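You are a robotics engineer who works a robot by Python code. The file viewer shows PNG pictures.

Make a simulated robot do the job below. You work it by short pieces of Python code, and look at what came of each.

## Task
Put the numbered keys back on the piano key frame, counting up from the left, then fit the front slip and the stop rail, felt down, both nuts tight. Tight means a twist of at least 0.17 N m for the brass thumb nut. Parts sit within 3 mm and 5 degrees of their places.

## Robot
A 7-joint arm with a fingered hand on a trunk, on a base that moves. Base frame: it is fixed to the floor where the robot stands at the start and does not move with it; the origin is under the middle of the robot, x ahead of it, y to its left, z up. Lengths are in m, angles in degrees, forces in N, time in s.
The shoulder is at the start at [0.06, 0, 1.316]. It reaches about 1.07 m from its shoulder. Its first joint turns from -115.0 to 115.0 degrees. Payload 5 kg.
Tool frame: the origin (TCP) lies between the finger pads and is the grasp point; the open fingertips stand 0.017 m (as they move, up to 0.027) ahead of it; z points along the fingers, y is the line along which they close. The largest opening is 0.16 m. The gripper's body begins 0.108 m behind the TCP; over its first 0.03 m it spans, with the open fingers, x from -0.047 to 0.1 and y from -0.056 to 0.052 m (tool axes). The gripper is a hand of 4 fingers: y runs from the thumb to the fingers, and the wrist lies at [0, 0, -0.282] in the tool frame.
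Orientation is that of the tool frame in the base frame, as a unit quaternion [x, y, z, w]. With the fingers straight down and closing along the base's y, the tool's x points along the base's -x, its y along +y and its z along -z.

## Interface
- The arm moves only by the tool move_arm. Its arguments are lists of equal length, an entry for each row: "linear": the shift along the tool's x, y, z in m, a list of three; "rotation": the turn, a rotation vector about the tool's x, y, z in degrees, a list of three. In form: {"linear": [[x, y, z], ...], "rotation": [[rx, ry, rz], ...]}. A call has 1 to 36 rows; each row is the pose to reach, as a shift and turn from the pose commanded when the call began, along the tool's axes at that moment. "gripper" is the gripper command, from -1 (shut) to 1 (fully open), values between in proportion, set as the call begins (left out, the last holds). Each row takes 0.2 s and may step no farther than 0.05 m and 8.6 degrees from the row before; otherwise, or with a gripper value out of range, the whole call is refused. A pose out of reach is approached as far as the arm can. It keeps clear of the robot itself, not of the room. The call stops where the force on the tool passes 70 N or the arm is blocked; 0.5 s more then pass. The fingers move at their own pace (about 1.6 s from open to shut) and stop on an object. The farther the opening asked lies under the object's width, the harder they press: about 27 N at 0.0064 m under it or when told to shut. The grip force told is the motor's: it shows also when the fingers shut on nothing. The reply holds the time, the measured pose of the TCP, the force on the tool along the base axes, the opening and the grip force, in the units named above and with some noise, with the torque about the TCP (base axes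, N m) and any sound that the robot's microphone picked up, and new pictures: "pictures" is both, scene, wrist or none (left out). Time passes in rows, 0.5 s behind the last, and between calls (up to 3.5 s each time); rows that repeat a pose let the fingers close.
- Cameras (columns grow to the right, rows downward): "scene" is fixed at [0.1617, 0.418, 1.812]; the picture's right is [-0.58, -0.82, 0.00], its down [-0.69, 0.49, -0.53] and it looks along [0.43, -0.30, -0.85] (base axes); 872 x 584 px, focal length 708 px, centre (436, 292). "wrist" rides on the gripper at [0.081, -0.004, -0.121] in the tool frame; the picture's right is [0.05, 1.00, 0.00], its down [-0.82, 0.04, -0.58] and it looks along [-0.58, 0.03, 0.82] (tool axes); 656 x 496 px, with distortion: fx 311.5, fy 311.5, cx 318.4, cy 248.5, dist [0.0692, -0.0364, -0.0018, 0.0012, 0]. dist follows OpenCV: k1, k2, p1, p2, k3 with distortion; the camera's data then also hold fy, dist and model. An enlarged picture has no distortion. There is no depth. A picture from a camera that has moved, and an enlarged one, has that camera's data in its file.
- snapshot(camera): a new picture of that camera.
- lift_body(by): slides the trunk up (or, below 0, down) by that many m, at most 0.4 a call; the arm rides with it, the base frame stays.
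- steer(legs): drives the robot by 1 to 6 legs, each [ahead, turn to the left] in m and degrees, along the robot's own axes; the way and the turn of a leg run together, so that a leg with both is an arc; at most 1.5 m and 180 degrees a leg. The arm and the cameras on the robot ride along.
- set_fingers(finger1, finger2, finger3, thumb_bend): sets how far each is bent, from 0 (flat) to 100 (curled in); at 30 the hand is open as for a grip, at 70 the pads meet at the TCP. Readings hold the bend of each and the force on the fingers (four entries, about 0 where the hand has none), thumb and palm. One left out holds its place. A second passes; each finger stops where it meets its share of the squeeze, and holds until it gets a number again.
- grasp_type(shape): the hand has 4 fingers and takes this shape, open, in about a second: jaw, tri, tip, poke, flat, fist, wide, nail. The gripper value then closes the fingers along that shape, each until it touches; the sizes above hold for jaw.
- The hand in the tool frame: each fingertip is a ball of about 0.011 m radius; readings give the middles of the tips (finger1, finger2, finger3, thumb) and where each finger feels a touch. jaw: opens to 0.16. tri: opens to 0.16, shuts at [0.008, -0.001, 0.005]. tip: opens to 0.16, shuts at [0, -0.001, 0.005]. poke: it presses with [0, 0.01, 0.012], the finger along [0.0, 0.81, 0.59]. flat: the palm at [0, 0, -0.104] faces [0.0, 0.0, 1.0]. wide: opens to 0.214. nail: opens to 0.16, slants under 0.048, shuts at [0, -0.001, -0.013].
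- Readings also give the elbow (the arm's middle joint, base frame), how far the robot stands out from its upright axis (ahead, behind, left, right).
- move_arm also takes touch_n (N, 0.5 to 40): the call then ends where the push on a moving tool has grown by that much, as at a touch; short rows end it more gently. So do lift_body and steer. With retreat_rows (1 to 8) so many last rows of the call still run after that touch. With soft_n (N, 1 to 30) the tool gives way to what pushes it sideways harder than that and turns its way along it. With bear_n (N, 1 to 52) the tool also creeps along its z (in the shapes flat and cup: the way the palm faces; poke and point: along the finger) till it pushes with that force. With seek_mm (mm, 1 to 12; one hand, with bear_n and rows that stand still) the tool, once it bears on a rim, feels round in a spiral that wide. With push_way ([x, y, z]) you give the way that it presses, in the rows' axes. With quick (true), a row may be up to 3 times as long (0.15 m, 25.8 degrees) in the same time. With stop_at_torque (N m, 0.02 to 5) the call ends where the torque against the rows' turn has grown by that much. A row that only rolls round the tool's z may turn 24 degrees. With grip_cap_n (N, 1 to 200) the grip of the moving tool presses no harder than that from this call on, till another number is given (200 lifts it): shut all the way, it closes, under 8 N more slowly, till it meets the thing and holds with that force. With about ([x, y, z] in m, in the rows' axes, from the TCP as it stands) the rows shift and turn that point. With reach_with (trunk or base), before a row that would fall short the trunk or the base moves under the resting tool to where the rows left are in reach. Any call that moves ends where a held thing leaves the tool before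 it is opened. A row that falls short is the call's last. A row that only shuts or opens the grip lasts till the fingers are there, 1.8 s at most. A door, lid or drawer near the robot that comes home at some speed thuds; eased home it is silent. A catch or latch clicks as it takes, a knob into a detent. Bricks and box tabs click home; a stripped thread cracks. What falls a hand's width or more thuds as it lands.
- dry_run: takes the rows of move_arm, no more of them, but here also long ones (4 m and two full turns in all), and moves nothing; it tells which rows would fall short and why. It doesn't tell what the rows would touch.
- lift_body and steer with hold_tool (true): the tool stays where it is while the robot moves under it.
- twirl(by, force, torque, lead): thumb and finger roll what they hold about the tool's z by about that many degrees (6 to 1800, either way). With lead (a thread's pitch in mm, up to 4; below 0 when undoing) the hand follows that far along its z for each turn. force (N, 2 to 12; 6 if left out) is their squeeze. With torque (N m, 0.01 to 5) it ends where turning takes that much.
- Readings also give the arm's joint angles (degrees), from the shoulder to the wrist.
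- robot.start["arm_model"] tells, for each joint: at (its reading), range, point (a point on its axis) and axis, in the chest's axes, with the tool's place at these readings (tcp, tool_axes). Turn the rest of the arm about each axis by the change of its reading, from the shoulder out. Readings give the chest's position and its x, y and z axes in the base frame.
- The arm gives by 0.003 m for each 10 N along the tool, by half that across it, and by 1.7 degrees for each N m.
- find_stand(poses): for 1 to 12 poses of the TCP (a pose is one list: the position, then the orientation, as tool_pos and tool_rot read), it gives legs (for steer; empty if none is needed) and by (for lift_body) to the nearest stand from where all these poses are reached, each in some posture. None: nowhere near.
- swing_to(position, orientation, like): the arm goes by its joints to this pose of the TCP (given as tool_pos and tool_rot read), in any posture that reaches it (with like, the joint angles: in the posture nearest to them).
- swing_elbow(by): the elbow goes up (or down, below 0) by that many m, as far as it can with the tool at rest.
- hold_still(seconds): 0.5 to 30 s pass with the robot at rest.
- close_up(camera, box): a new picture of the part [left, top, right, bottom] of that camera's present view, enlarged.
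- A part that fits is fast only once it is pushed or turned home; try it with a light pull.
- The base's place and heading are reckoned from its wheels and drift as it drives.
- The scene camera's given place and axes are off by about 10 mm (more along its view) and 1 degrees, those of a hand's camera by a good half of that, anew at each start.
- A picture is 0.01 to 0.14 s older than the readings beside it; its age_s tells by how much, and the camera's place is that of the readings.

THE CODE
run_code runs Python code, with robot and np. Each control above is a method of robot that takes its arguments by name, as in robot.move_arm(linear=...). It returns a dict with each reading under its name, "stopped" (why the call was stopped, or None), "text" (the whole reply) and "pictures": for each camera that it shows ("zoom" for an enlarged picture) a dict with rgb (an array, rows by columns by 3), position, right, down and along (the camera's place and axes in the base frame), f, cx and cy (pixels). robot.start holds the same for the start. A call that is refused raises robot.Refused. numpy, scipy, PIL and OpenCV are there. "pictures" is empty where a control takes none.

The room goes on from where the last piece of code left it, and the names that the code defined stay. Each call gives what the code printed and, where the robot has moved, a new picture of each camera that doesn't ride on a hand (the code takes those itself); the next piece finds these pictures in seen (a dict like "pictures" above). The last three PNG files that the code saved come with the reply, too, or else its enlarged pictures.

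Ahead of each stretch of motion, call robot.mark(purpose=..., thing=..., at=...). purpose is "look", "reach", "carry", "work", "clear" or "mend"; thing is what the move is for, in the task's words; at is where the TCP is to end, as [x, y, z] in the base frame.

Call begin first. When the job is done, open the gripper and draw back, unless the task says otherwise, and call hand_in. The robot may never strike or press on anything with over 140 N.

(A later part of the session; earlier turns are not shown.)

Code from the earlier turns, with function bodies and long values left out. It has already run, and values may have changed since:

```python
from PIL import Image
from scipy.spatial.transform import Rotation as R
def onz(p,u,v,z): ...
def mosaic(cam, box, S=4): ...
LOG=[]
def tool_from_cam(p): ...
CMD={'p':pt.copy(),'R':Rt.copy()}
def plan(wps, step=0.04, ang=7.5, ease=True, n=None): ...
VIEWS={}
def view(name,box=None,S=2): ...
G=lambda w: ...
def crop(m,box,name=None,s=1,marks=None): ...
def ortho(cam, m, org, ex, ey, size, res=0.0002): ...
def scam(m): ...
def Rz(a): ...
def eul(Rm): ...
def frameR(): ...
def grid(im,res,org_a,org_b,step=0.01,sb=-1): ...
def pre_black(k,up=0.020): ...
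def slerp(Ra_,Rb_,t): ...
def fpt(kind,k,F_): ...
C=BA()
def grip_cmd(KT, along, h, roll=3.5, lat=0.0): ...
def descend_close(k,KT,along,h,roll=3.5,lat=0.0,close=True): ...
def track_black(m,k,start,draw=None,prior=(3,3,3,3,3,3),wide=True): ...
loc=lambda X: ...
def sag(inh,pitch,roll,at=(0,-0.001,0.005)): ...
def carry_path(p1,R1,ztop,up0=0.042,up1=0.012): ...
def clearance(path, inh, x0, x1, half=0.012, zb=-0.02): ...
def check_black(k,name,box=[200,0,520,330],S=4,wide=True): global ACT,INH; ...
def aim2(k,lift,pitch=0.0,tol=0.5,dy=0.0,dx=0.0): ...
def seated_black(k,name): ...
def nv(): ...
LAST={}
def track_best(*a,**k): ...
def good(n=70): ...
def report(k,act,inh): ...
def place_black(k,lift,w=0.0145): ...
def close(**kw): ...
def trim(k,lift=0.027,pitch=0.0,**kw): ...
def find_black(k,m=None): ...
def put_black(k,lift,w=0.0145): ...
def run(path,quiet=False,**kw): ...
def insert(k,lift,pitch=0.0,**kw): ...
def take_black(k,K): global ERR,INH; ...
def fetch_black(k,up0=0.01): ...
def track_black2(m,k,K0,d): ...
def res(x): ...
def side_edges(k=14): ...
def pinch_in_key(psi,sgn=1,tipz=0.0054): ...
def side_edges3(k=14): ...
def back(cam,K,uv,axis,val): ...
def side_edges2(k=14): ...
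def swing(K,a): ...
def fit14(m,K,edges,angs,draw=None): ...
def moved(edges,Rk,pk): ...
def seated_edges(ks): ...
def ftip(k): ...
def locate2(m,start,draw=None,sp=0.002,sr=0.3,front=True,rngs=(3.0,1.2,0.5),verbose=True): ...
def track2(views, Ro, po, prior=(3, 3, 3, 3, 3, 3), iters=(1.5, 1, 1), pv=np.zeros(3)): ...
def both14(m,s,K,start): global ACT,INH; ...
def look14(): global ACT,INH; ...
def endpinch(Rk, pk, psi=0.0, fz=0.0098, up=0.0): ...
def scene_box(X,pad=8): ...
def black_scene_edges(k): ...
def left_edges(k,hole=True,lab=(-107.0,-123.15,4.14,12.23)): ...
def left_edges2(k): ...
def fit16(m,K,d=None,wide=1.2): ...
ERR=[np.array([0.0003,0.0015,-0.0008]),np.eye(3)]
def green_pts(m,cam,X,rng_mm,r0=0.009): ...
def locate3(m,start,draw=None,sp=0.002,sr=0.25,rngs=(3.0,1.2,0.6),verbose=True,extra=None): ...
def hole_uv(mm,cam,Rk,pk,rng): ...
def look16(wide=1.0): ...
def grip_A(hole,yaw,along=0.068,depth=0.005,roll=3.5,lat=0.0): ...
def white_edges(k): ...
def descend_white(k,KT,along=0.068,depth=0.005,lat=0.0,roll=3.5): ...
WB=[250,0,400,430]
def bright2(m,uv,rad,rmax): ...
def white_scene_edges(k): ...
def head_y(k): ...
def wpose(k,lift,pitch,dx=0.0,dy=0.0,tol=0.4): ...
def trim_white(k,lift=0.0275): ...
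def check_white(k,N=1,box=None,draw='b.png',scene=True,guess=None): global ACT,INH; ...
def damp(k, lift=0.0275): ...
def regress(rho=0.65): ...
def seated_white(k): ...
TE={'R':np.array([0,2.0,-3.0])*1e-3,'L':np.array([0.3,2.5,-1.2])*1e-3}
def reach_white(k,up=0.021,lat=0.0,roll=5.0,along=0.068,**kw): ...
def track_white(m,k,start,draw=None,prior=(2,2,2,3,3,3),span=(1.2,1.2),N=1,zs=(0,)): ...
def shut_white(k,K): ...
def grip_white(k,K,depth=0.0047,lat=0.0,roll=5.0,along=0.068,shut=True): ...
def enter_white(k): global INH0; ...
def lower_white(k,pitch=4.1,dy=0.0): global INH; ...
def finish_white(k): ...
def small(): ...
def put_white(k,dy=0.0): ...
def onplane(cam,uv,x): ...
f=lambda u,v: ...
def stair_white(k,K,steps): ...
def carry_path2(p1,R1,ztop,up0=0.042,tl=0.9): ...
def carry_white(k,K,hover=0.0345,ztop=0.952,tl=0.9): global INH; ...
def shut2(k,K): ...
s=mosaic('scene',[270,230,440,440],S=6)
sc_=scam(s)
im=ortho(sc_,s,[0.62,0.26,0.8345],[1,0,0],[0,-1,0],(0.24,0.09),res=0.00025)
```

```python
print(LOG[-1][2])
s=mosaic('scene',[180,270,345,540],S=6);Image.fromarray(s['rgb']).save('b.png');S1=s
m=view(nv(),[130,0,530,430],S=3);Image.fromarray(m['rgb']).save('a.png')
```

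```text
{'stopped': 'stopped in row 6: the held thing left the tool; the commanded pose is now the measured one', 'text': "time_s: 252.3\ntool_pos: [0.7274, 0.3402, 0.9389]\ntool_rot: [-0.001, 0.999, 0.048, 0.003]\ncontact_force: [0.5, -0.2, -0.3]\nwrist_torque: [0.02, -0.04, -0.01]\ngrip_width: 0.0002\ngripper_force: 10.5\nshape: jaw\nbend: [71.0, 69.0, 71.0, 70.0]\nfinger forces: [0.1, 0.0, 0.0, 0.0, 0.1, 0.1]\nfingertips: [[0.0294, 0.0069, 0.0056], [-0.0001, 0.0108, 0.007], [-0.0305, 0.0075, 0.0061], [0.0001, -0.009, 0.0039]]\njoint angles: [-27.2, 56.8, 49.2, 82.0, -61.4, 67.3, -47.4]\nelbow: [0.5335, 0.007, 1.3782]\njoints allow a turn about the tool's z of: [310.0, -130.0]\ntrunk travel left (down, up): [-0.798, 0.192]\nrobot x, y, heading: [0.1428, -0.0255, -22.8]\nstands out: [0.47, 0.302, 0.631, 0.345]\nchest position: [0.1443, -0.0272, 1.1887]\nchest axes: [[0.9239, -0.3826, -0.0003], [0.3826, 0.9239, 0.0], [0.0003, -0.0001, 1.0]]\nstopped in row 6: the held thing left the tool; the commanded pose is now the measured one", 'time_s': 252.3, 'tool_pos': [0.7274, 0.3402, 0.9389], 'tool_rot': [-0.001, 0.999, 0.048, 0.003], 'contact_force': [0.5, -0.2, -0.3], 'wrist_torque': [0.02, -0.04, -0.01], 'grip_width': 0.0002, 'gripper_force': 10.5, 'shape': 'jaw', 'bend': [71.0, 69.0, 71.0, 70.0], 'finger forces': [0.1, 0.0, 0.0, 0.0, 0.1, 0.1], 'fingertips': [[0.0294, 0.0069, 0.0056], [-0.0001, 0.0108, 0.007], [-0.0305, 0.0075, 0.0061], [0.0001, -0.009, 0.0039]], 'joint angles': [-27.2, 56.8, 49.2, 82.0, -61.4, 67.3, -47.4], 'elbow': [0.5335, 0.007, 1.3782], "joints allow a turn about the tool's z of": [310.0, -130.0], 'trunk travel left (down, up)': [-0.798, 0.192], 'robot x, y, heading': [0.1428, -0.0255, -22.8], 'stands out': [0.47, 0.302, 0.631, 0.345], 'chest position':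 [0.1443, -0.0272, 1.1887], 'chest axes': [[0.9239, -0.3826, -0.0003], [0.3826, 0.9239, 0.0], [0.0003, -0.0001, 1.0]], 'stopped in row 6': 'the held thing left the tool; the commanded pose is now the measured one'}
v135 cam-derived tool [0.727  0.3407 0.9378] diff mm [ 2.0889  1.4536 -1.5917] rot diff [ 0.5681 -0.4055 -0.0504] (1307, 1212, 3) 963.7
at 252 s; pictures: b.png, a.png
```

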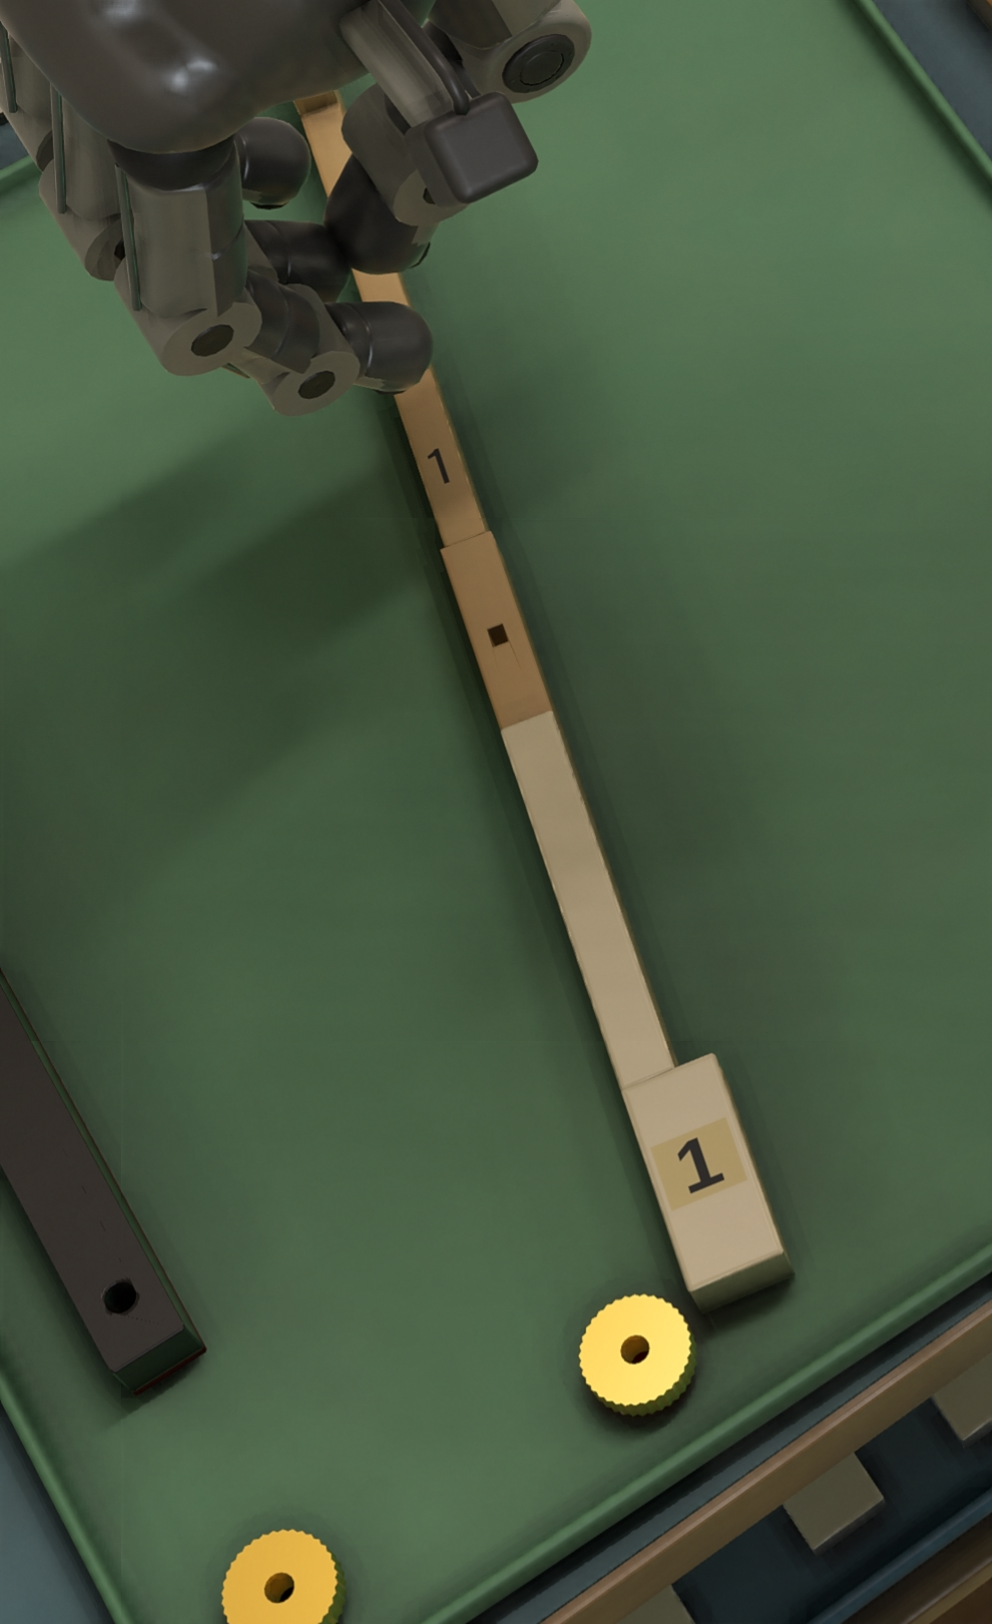

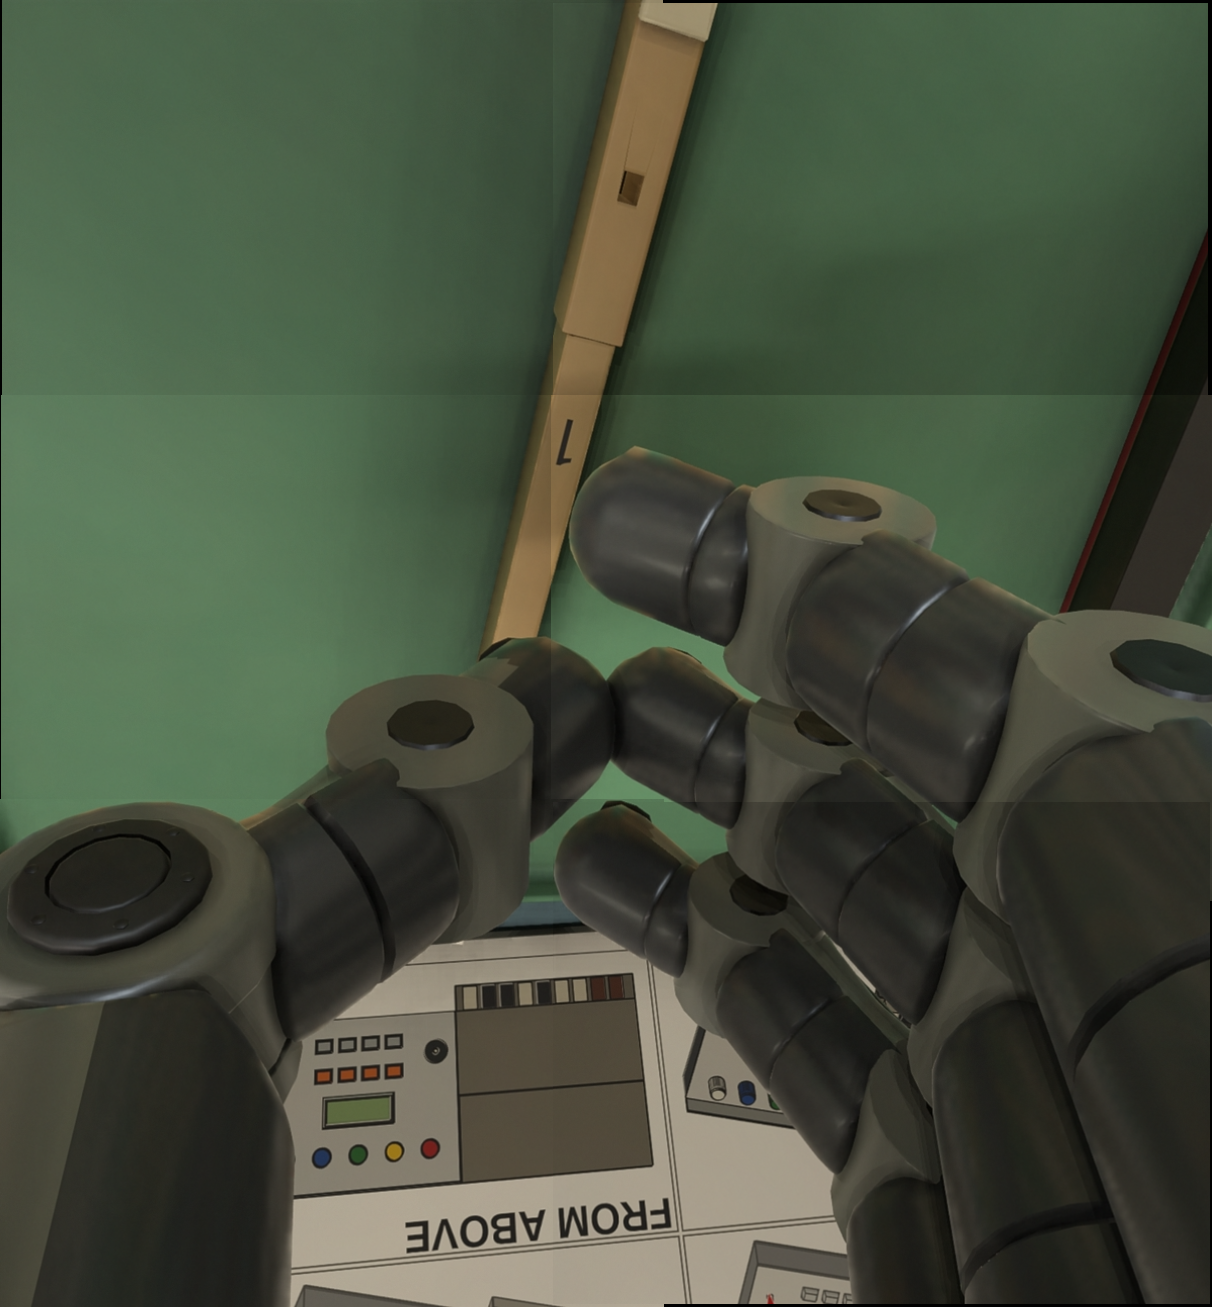

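```python
sc_=scam(S1);h=onz(sc_,498,635,0.8452);f_=onz(sc_,691,1291,0.8464);print(h,f_)
dv=h-f_;ya=np.degrees(np.arctan2(dv[1],dv[0]))+np.degrees(np.arctan2(6.45,173));print(ya)
ds=S1['rgb'].copy()
Rk,pk,inf=track2([(S1,sc_,white_scene_edges(1)[:-1],0.1,ds)],Rz(ya),h,prior=(0.05,0.3,2,2,2,0.05),iters=(3,1.5,1.2));print(inf,pk,eul(Rk))
YAW={1:eul(Rk)[2]};C['X'][('hole',1)]=np.r_[pk[:2],0.8452]
def tray_yaw(k): return YAW.get(k,-0.42 if C['X'][('hole',k)][1]>0 else -90.3)
q=LOG[-1][2];Rq=R.from_quat(q['tool_rot']).as_matrix();pc_,Rc_=tool_from_cam(m['raw'])
CMD['p']=(np.array(q['tool_pos'])*2+pc_)/3;CMD['R']=slerp(Rq,Rc_,0.5);print(CMD)
p1,R1=grip_A(C['X'][('hole',1)],tray_yaw(1),depth=0.004,roll=5.5);p1=p1+[0,0,0.021]-TE['L']
robot.mark(purpose='mend',thing='key 1',at=[float(x) for x in p1-[0,0,0.023]])
p0=CMD['p'].copy()
r=run(plan([(p1+[0,0,0.022],R1),(p1,R1)],step=0.03),gripper=G(0.0185),grip_cap_n=26)
m=view(nv(),WB,S=4);d=m['rgb'].copy();pt=np.array(r['tool_pos'])+[0,0.001,0]
K=track_white(m,1,(CMD['R'].T@Rz(tray_yaw(1)),CMD['R'].T@(C['X'][('hole',1)]-pt)),d,prior=(0.5,0.5,1,3,3,2),N=2);Image.fromarray(d).save('a.png');print(eul(CMD['R']@K[0]));small()
```

```text
[0.6647 0.3573 0.8452] [0.4964 0.3988 0.8464]
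-11.72024320071831
{'inl': 1.0, 'n': 62, 'per': [(62, 62)], 'sd': array([0.05, 0.08, 0.02, 0.05, 0.03, 0.05]), 'd': array([-0.  ,  0.32, -0.14,  0.08,  0.14, -0.  ])} [0.6648 0.3574 0.8452] [ -0.0029   0.3186 -11.8621]
{'p': array([0.7273, 0.3404, 0.9385]), 'R': array([[-1.    , -0.0023,  0.0056],
       [-0.0018,  0.9953,  0.0968],
       [-0.0058,  0.0968, -0.9953]])}
t 253.7 cmd [0.7301 0.3415 0.8664] 168.14 rows 4 pos [0.7296, 0.3431, 0.868] F [0.5, -0.7, -1.3] T [-0.03, 0.02, -0.01] w 0.0194 ff [0.1, 0.1, 0.1, 0.0, 0.0, 0.1] J7 -31.6 {}
v136 cam-derived tool [0.7291 0.341  0.8673] diff mm [-0.9161 -0.508   0.8815] rot diff [-0.2513 -0.0425 -0.0183] (1719, 662, 3) 1265.0
key 1 in tool [67.2  -2.68 22.18] [-5.22 -0.04 -0.09] inl 0.96 n 95 | grip point in key [67.21  0.21 17.32]
[  0.2763  -0.0353 -11.9549]
at 254 s; pictures: scene, all.png
```

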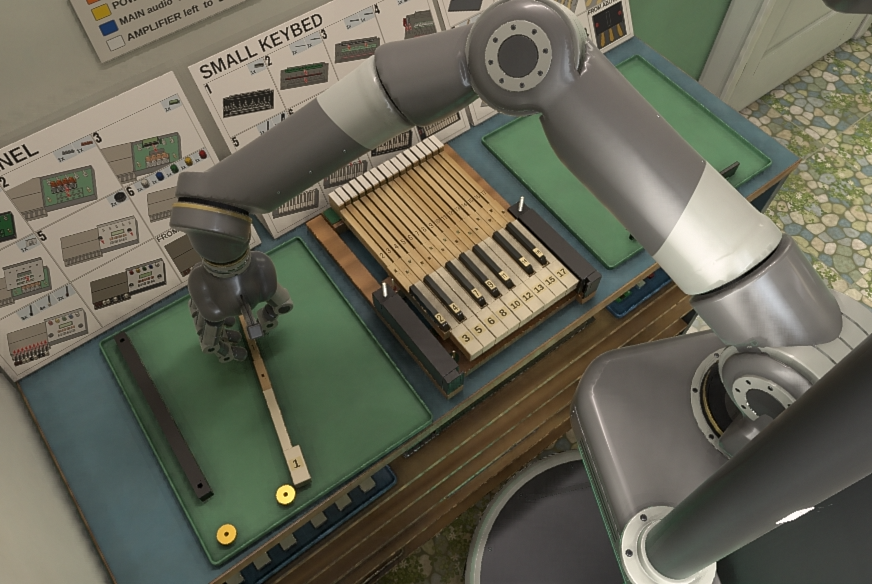

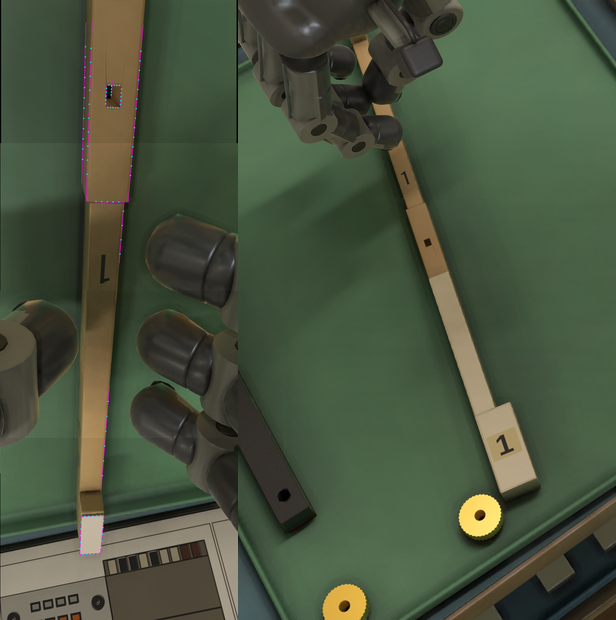

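```python
TE['L']=np.array([0.3,2.0,0.8])*1e-3
try:
    K=grip_white(1,K,depth=0.0062,roll=5.5,shut=False) 
except AssertionError: K=KK;print('check',LAST['g'])
try:
    assert -8.3<LAST['g'][2]<-4.5
    K=shut_white(1,K)
    p0=CMD['p'].copy();r=run([(p0+[0,0,z],CMD['R']) for z in (0.005,0.015,0.025)])
    m=view(nv(),WB,S=4);d=m['rgb'].copy();K=track_white(m,1,K,d);Image.fromarray(d).save('b.png');print(r['fingertips'],r['touch'])
finally: small()
```

```text
arm error [0.624  2.579  1.1576]
shift [  0.8999  -0.0264 -23.3967]
t 255.0 cmd [0.731  0.3415 0.843 ] 168.05 rows 3 pos [0.7296, 0.3423, 0.8441] F [-0.5, -0.6, 1.3] T [-0.03, -0.01, -0.02] w 0.0197 ff [0.0, 0.0, 0.0, 0.1, 1.5, 0.0] J7 -29.9 {}
v137 cam-derived tool [0.7288 0.3422 0.8452] diff mm [-2.1449  0.6427  2.1914] rot diff [-0.1902 -0.1228  0.1409] (1719, 662, 3) 1265.0
key 1 in tool [66.76 -0.3  -0.68] [-5.33 -0.03 -0.13] inl 1.00 n 95 | grip point in key [66.76 -0.02 -5.65]
t 256.3 cmd [0.731  0.3415 0.843 ] 168.05 rows 2 pos [0.73, 0.3414, 0.8433] F [0.2, 0.2, 0.8] T [0.0, 0.0, 0.01] w 0.0066 ff [7.3, 7.2, 7.0, 0.0, 21.4, 0.0] J7 -29.9 {'mean force': [0.08, 0.15, 0.68]}
v138 cam-derived tool [0.7298 0.3415 0.8435] diff mm [-1.1779 -0.0267  0.4992] rot diff [-0.1997 -0.0587  0.1762] (1719, 662, 3) 1265.0
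key 1 in tool [66.74 -1.23 -1.43] [-5.87  0.01  0.36] inl 0.98 n 94 | grip point in key [66.74  0.46 -6.31]
t 257.4 cmd [0.731  0.3415 0.868 ] 168.05 rows 3 pos [0.73, 0.3415, 0.8704] F [-0.2, 0.4, -0.6] T [0.0, -0.02, 0.02] w 0.0067 ff [8.0, 7.3, 7.6, 0.0, 22.7, 0.0] J7 -31.1 {}
v139 cam-derived tool [0.7283 0.3425 0.869 ] diff mm [-2.6628  1.026   1.0104] rot diff [-0.0422 -0.2091  0.1912] (1719, 662, 3) 1265.0
key 1 in tool [66.81 -1.21 -1.1 ] [-6.04 -0.39  0.37] inl 0.98 n 94 | grip point in key [66.76  0.46 -6.44]
[[0.0303, 0.012, 0.0061], [0.0007, 0.0126, 0.0061], [-0.0301, 0.0136, 0.0057], [-0.0003, -0.0155, 0.0042]] [[0.0295, 0.0043, 0.0054], [-0.0004, 0.0048, 0.0042], [-0.0303, 0.0045, 0.0047], [0.0001, -0.006, 0.0035]]
at 257 s; pictures: scene, all.png
```

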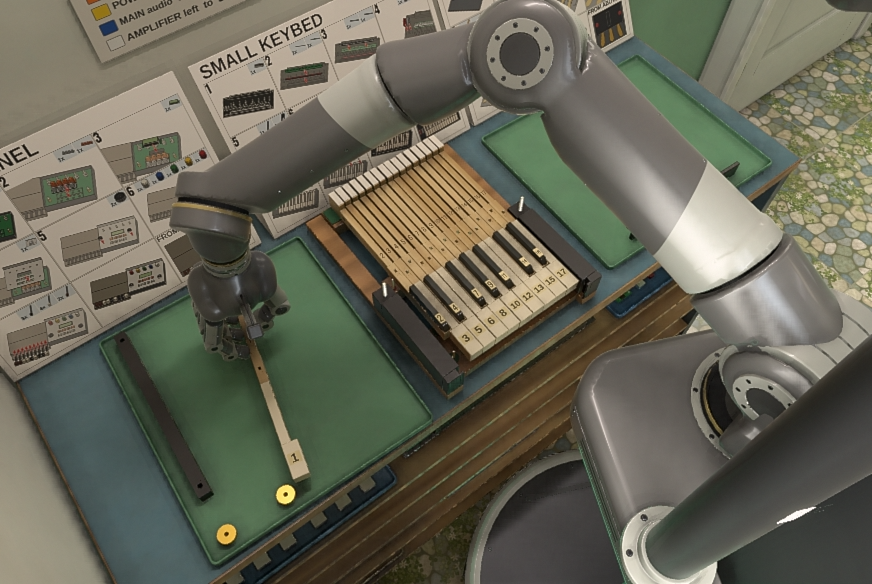

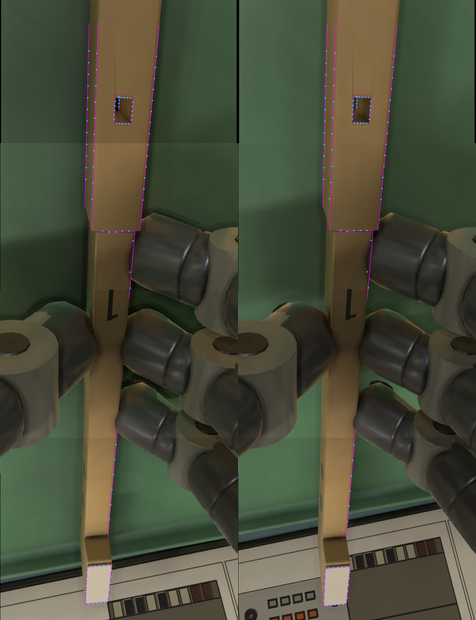

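```python
EM=np.array([-0.4,1.7,-0.2])*1e-3
INH=K;ERR[:]=[EM.copy(),R.from_euler('xyz',[0.0,-0.05,0.1],degrees=True).as_matrix()]
ph,Rh=wpose(1,0.0345,0.1)
path=carry_path2(ph,Rh,0.952,up0=0.025,tl=0.94);print(clearance(path,INH,-0.173,0.196,0.0075))
robot.mark(purpose='carry',thing='key 1',at=[float(x) for x in ph-[0,0,0.014]])
try:
    r=run(path);assert r['stopped'] is None
    check_white(1,guess=[(0,0,0),(0,2.5,0),(0,-2.5,0),(2,0,0),(-2,0,0)])
finally: small()
```

```text
stud gap 11.6 mm, board gap 55 mm
0.011571296292152596
t 259.8 cmd [0.7407 0.1218 0.9085] -178.77 rows 10 pos [0.7399, 0.1217, 0.9109] F [-0.2, 0.1, -0.2] T [0.0, -0.05, -0.04] w 0.0066 ff [7.9, 7.3, 7.6, 0.0, 23.0, 0.0] J7 -59.2 {}
v140 cam-derived tool [0.7381 0.1227 0.9098] diff mm [-2.5932  0.8917  1.3004] rot diff [-0.091   0.1214 -0.248 ] (1732, 1293, 3) 1277.3
locate: tips 4 med 0.09 felts 1 mean,sd [0.19 0.19] d [ 0.15  0.05 -0.29] [-0.02 -0.    0.06] sd [0.21 0.23 0.13] [0.18 0.17 0.4 ]
key 1 in tool [66.69 -1.17 -0.72] [-6.27 -0.55  0.36] inl 0.91 n 90 | grip point in key [66.63  0.44 -6.24]
err [-1.4   2.24  1.83] [ 0.15 -0.   -0.19]
>>> key 1 hole bottom vs pin [-0.93  0.92 36.21] front vs pin [-0.95  1.74 35.69] roll,pitch,yaw [-0.48 -0.21 -0.32]
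scene [(62, 62)] >>> key 1 hole bottom vs pin [-1.02  0.87 36.08] front vs pin [-1.04  1.87 37.2 ] roll,pitch,yaw [-0.47  0.42 -0.39]
at 260 s; pictures: scene, all.png
```

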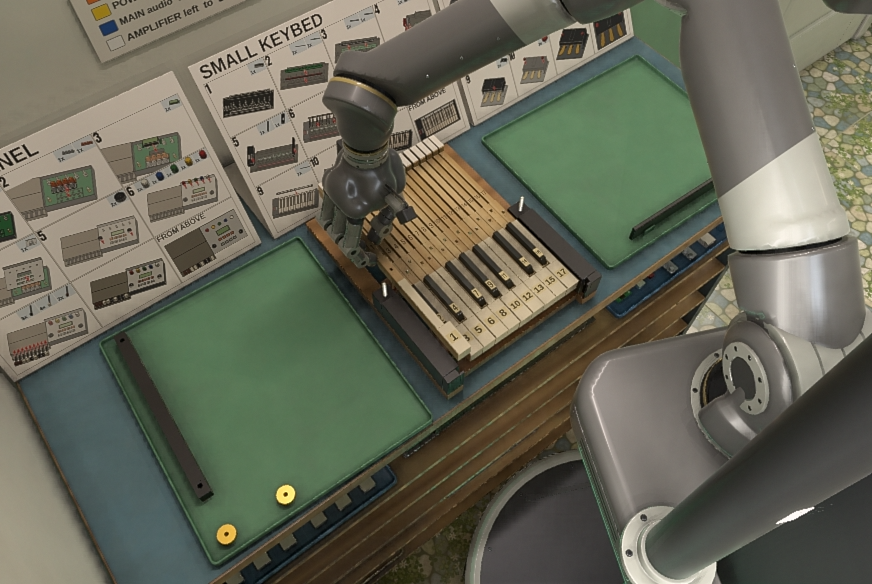

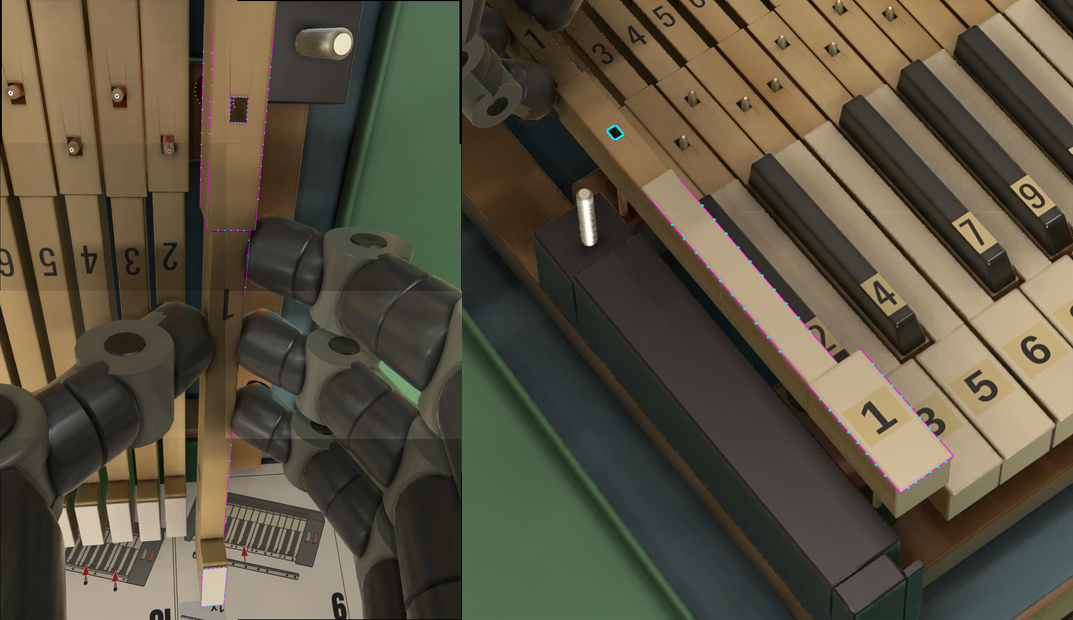

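```python
EM=np.array([-0.8,2.0,1.0])*1e-3;FB=[60,0,490,430]
try:
    put_white(1,dy=0.0002)
finally: small()
s=mosaic('scene',[300,125,615,405],S=5);Image.fromarray(s['rgb']).save('kb.png');KB=s
```

```text
t 260.6 cmd [0.7415 0.1213 0.8946] -178.53 rows 2 pos [0.7403, 0.122, 0.8951] F [-0.3, 0.7, -1.1] T [-0.03, -0.01, -0.01] w 0.0066 ff [7.9, 7.6, 7.5, 0.1, 22.9, 0.1] J7 -59.0 {}
v141 cam-derived tool [0.7401 0.1216 0.8954] diff mm [-1.3856  0.2815  0.7905] rot diff [-0.2006 -0.256  -0.0812] (1741, 1737, 3) 1282.2
locate: tips 7 med 0.27 felts 0 mean,sd None d [-0.14 -0.06  0.09] [ 0.01 -0.   -0.05] sd [0.24 0.25 0.06] [0.09 0.09 0.44]
key 1 in tool [66.7  -1.12 -0.76] [-6.1  -0.54  0.33] inl 0.93 n 90 | grip point in key [66.64  0.41 -6.28]
err [-0.53  1.79  0.68] [ 0.01 -0.08 -0.02]
>>> key 1 hole bottom vs pin [ 0.59 -0.48 21.46] front vs pin [ 0.6  -0.64 21.61] roll,pitch,yaw [-0.37  0.05  0.06]
scene [(62, 62)] >>> key 1 hole bottom vs pin [ 0.63 -0.53 21.35] front vs pin [ 0.64 -0.64 22.29] roll,pitch,yaw [-0.37  0.36  0.04]
pitch change in hand 0.006731782192349272
final lift 0.01591537761069841
t 261.5 cmd [0.7396 0.1217 0.8937] -178.66 rows 3 pos [0.739, 0.1217, 0.8946] F [0.8, -0.3, -0.1] T [0.0, 0.05, 0.05] w 0.0069 ff [7.8, 7.3, 8.2, 0.0, 24.5, 0.0] J7 -53.1 {}
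v142 cam-derived tool [0.7391 0.1222 0.8942] diff mm [-0.5675  0.4348  0.5168] rot diff [ 0.0589  0.1    -0.2521] (1741, 1737, 3) 1282.2
locate: tips 7 med 0.23 felts 0 mean,sd None d [ 0.05 -0.01 -0.28] [ 0.  0. -0.] sd [0.2  0.24 0.07] [0.1  0.08 0.37]
key 1 in tool [66.65 -1.87 -1.65] [-6.39  0.12  0.89] inl 0.91 n 92 | grip point in key [66.67  0.55 -6.38]
err [-0.87  2.58  0.58] [ 0.11 -0.08 -0.25]
>>> key 1 hole bottom vs pin [-0.23  0.4  16.53] front vs pin [ 0.07 -0.42  7.57] roll,pitch,yaw [-0.5  -3.5   0.32]
scene [(62, 62)] >>> key 1 hole bottom vs pin [-0.3   0.26 16.37] front vs pin [-0.08 -0.76  9.05] roll,pitch,yaw [-0.5  -2.86  0.4 ]
t 262.7 cmd [0.7396 0.1217 0.8937] -178.66 rows 1 pos [0.7386, 0.1235, 0.8951] F [-1.3, 0.2, 1.0] T [-0.01, 0.01, 0.0] w 0.0172 ff [0.1, 0.0, 0.0, 0.1, 1.1, 0.0] J7 -53.1 {'mean force': [0.22, -0.34, 0.82]}
v143 cam-derived tool [0.7381 0.1224 0.8943] diff mm [-1.4832  0.697   0.5775] rot diff [ 0.1286  0.2053 -0.2381] (1741, 1737, 3) 1282.2
key 1 in tool [66.9  -5.12 15.  ] [-6.64  3.29  0.3 ] inl 0.93 n 88 | grip point in key [66.23  2.13 14.26]
>>> key 1 hole bottom vs pin [-0.72 -0.23  0.12] front vs pin [-0.72 -0.3  -0.52] roll,pitch,yaw [-0.63 -0.27  0.02]
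scene [(48, 62)] >>> key 1 hole bottom vs pin [-0.9   0.02 -0.02] front vs pin [-0.89 -0.26  0.6 ] roll,pitch,yaw [0.02 0.24 0.11]
at 263 s; pictures: scene, all.png, kb.png
```

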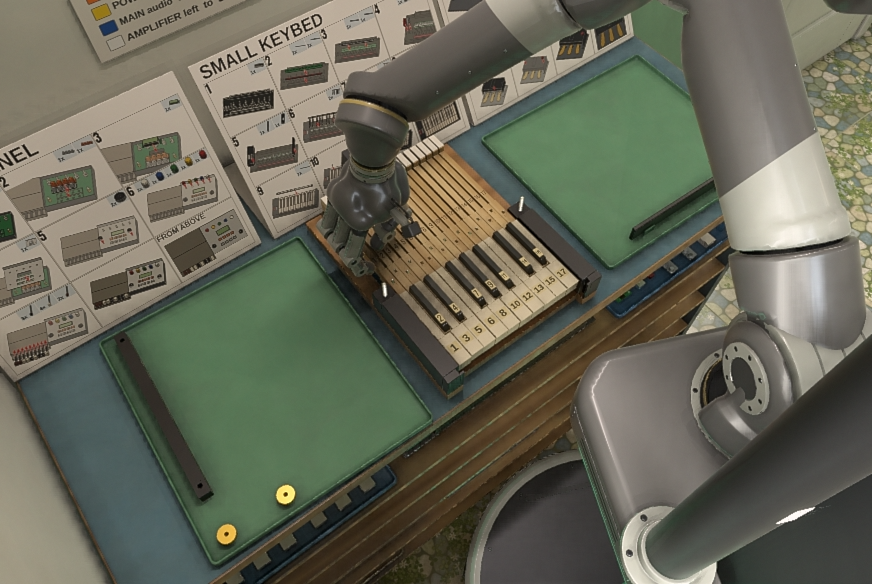

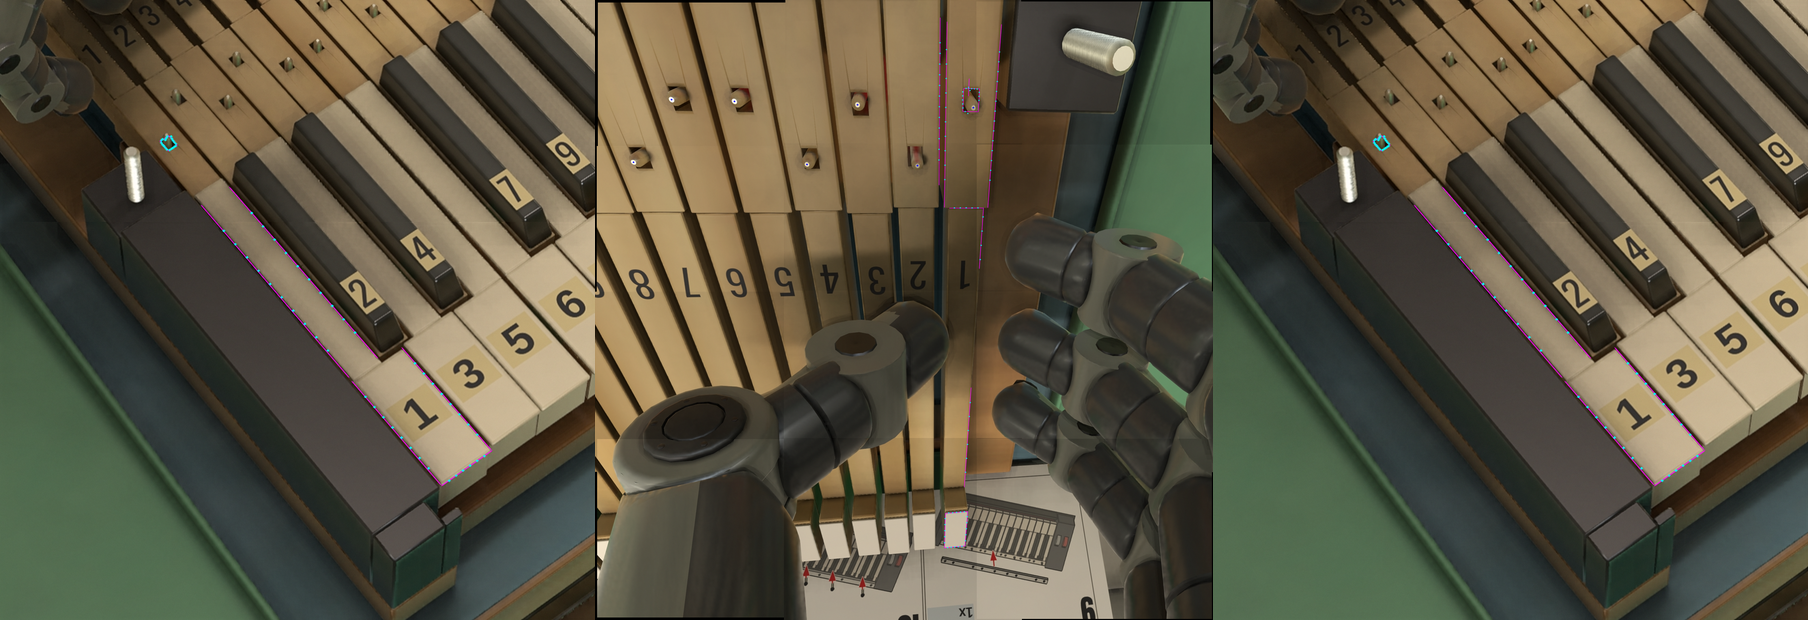

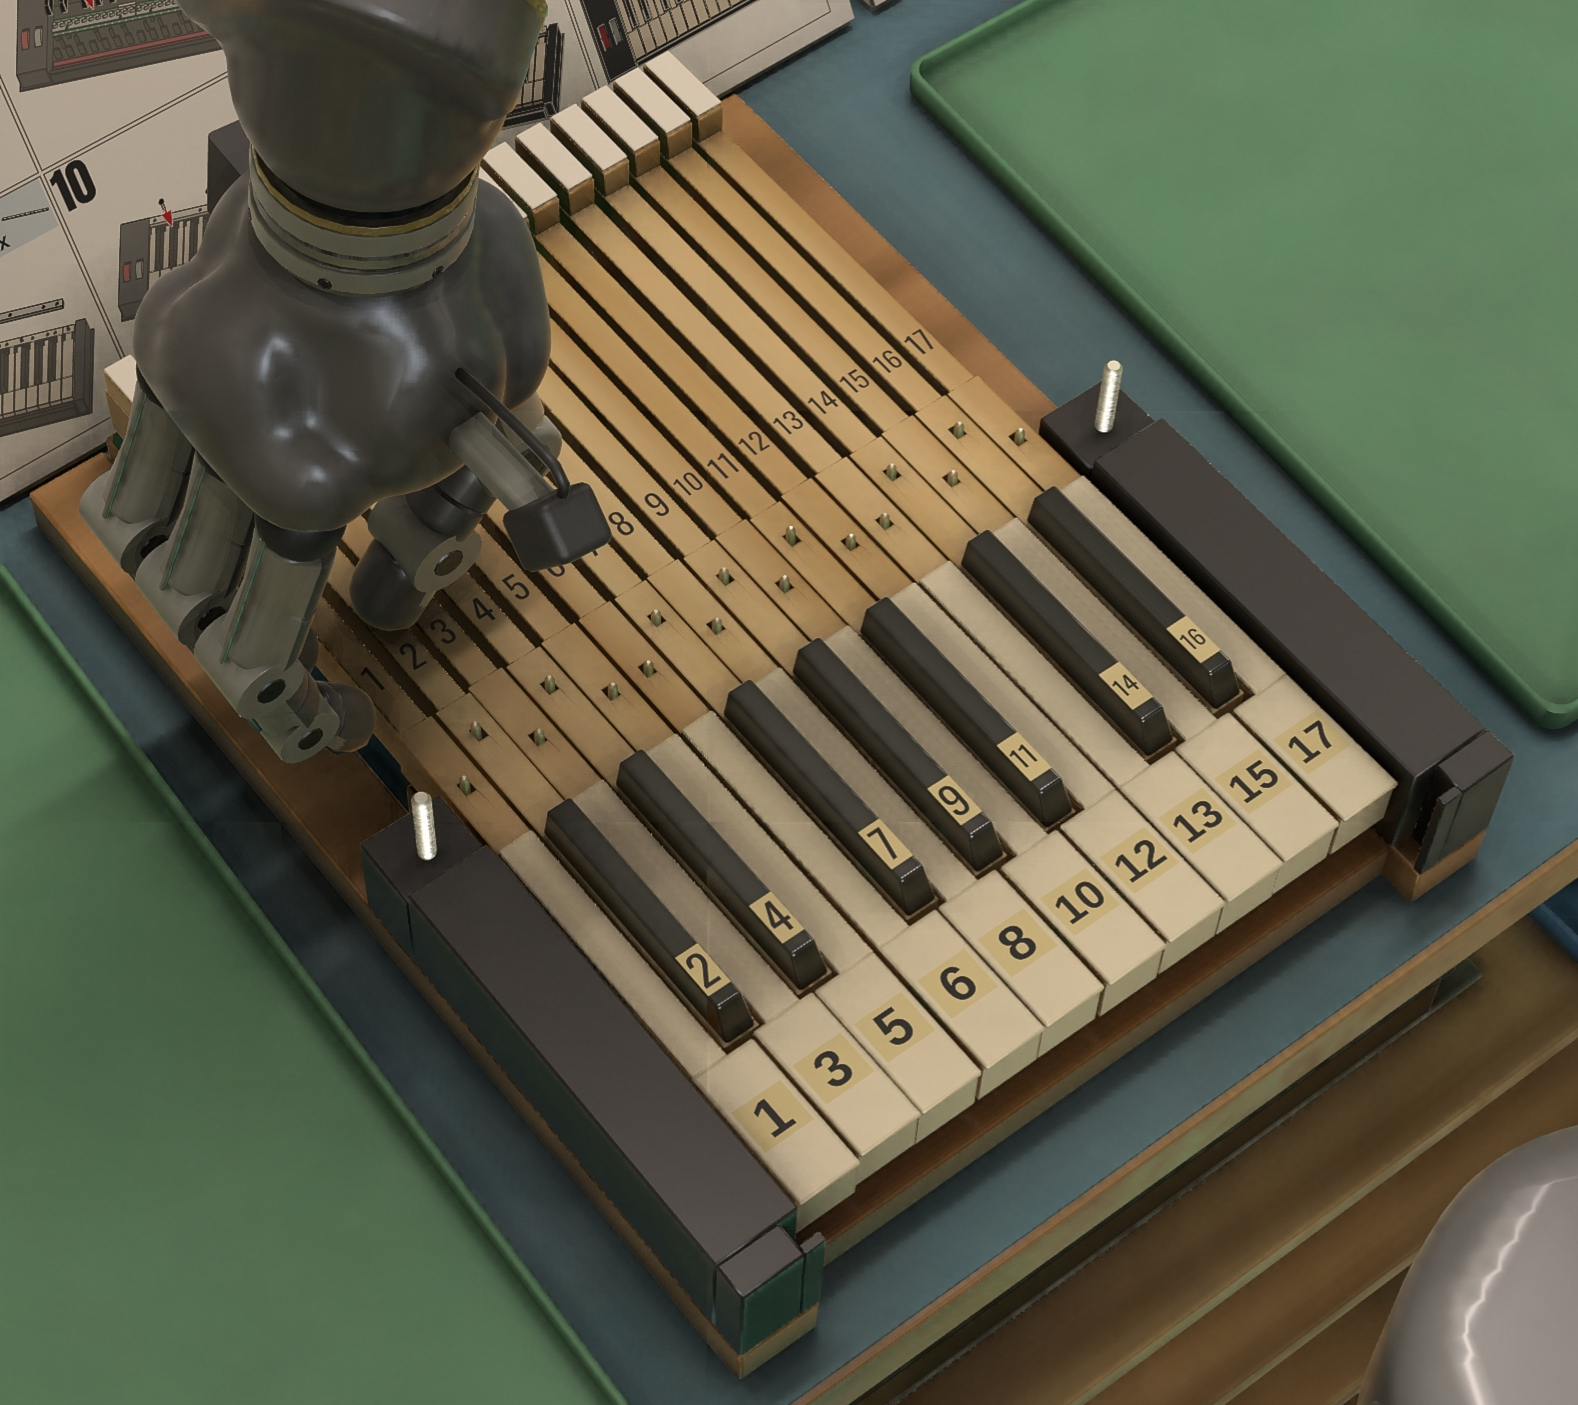

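```python
sR=mosaic('scene',[520,230,665,327],S=6);sL=mosaic('scene',[385,330,530,427],S=6)
a=crop(sR,[290,160,530,440],None,s=4);b=crop(sL,[280,170,520,450],None,s=4)
g=lambda im:(255*(im/255.)**0.55).astype(np.uint8)
Image.fromarray(g(np.hstack([b,a]))).save('a.png')
m=VIEWS['v61'];c=crop(m,[40,610,260,860],None,s=4)
m=VIEWS['v52'];d=crop(m,[170,430,390,680],None,s=4)
Image.fromarray(g(np.hstack([c,d]))).save('b.png')
```

```text
at 263 s; pictures: a.png, b.png
```

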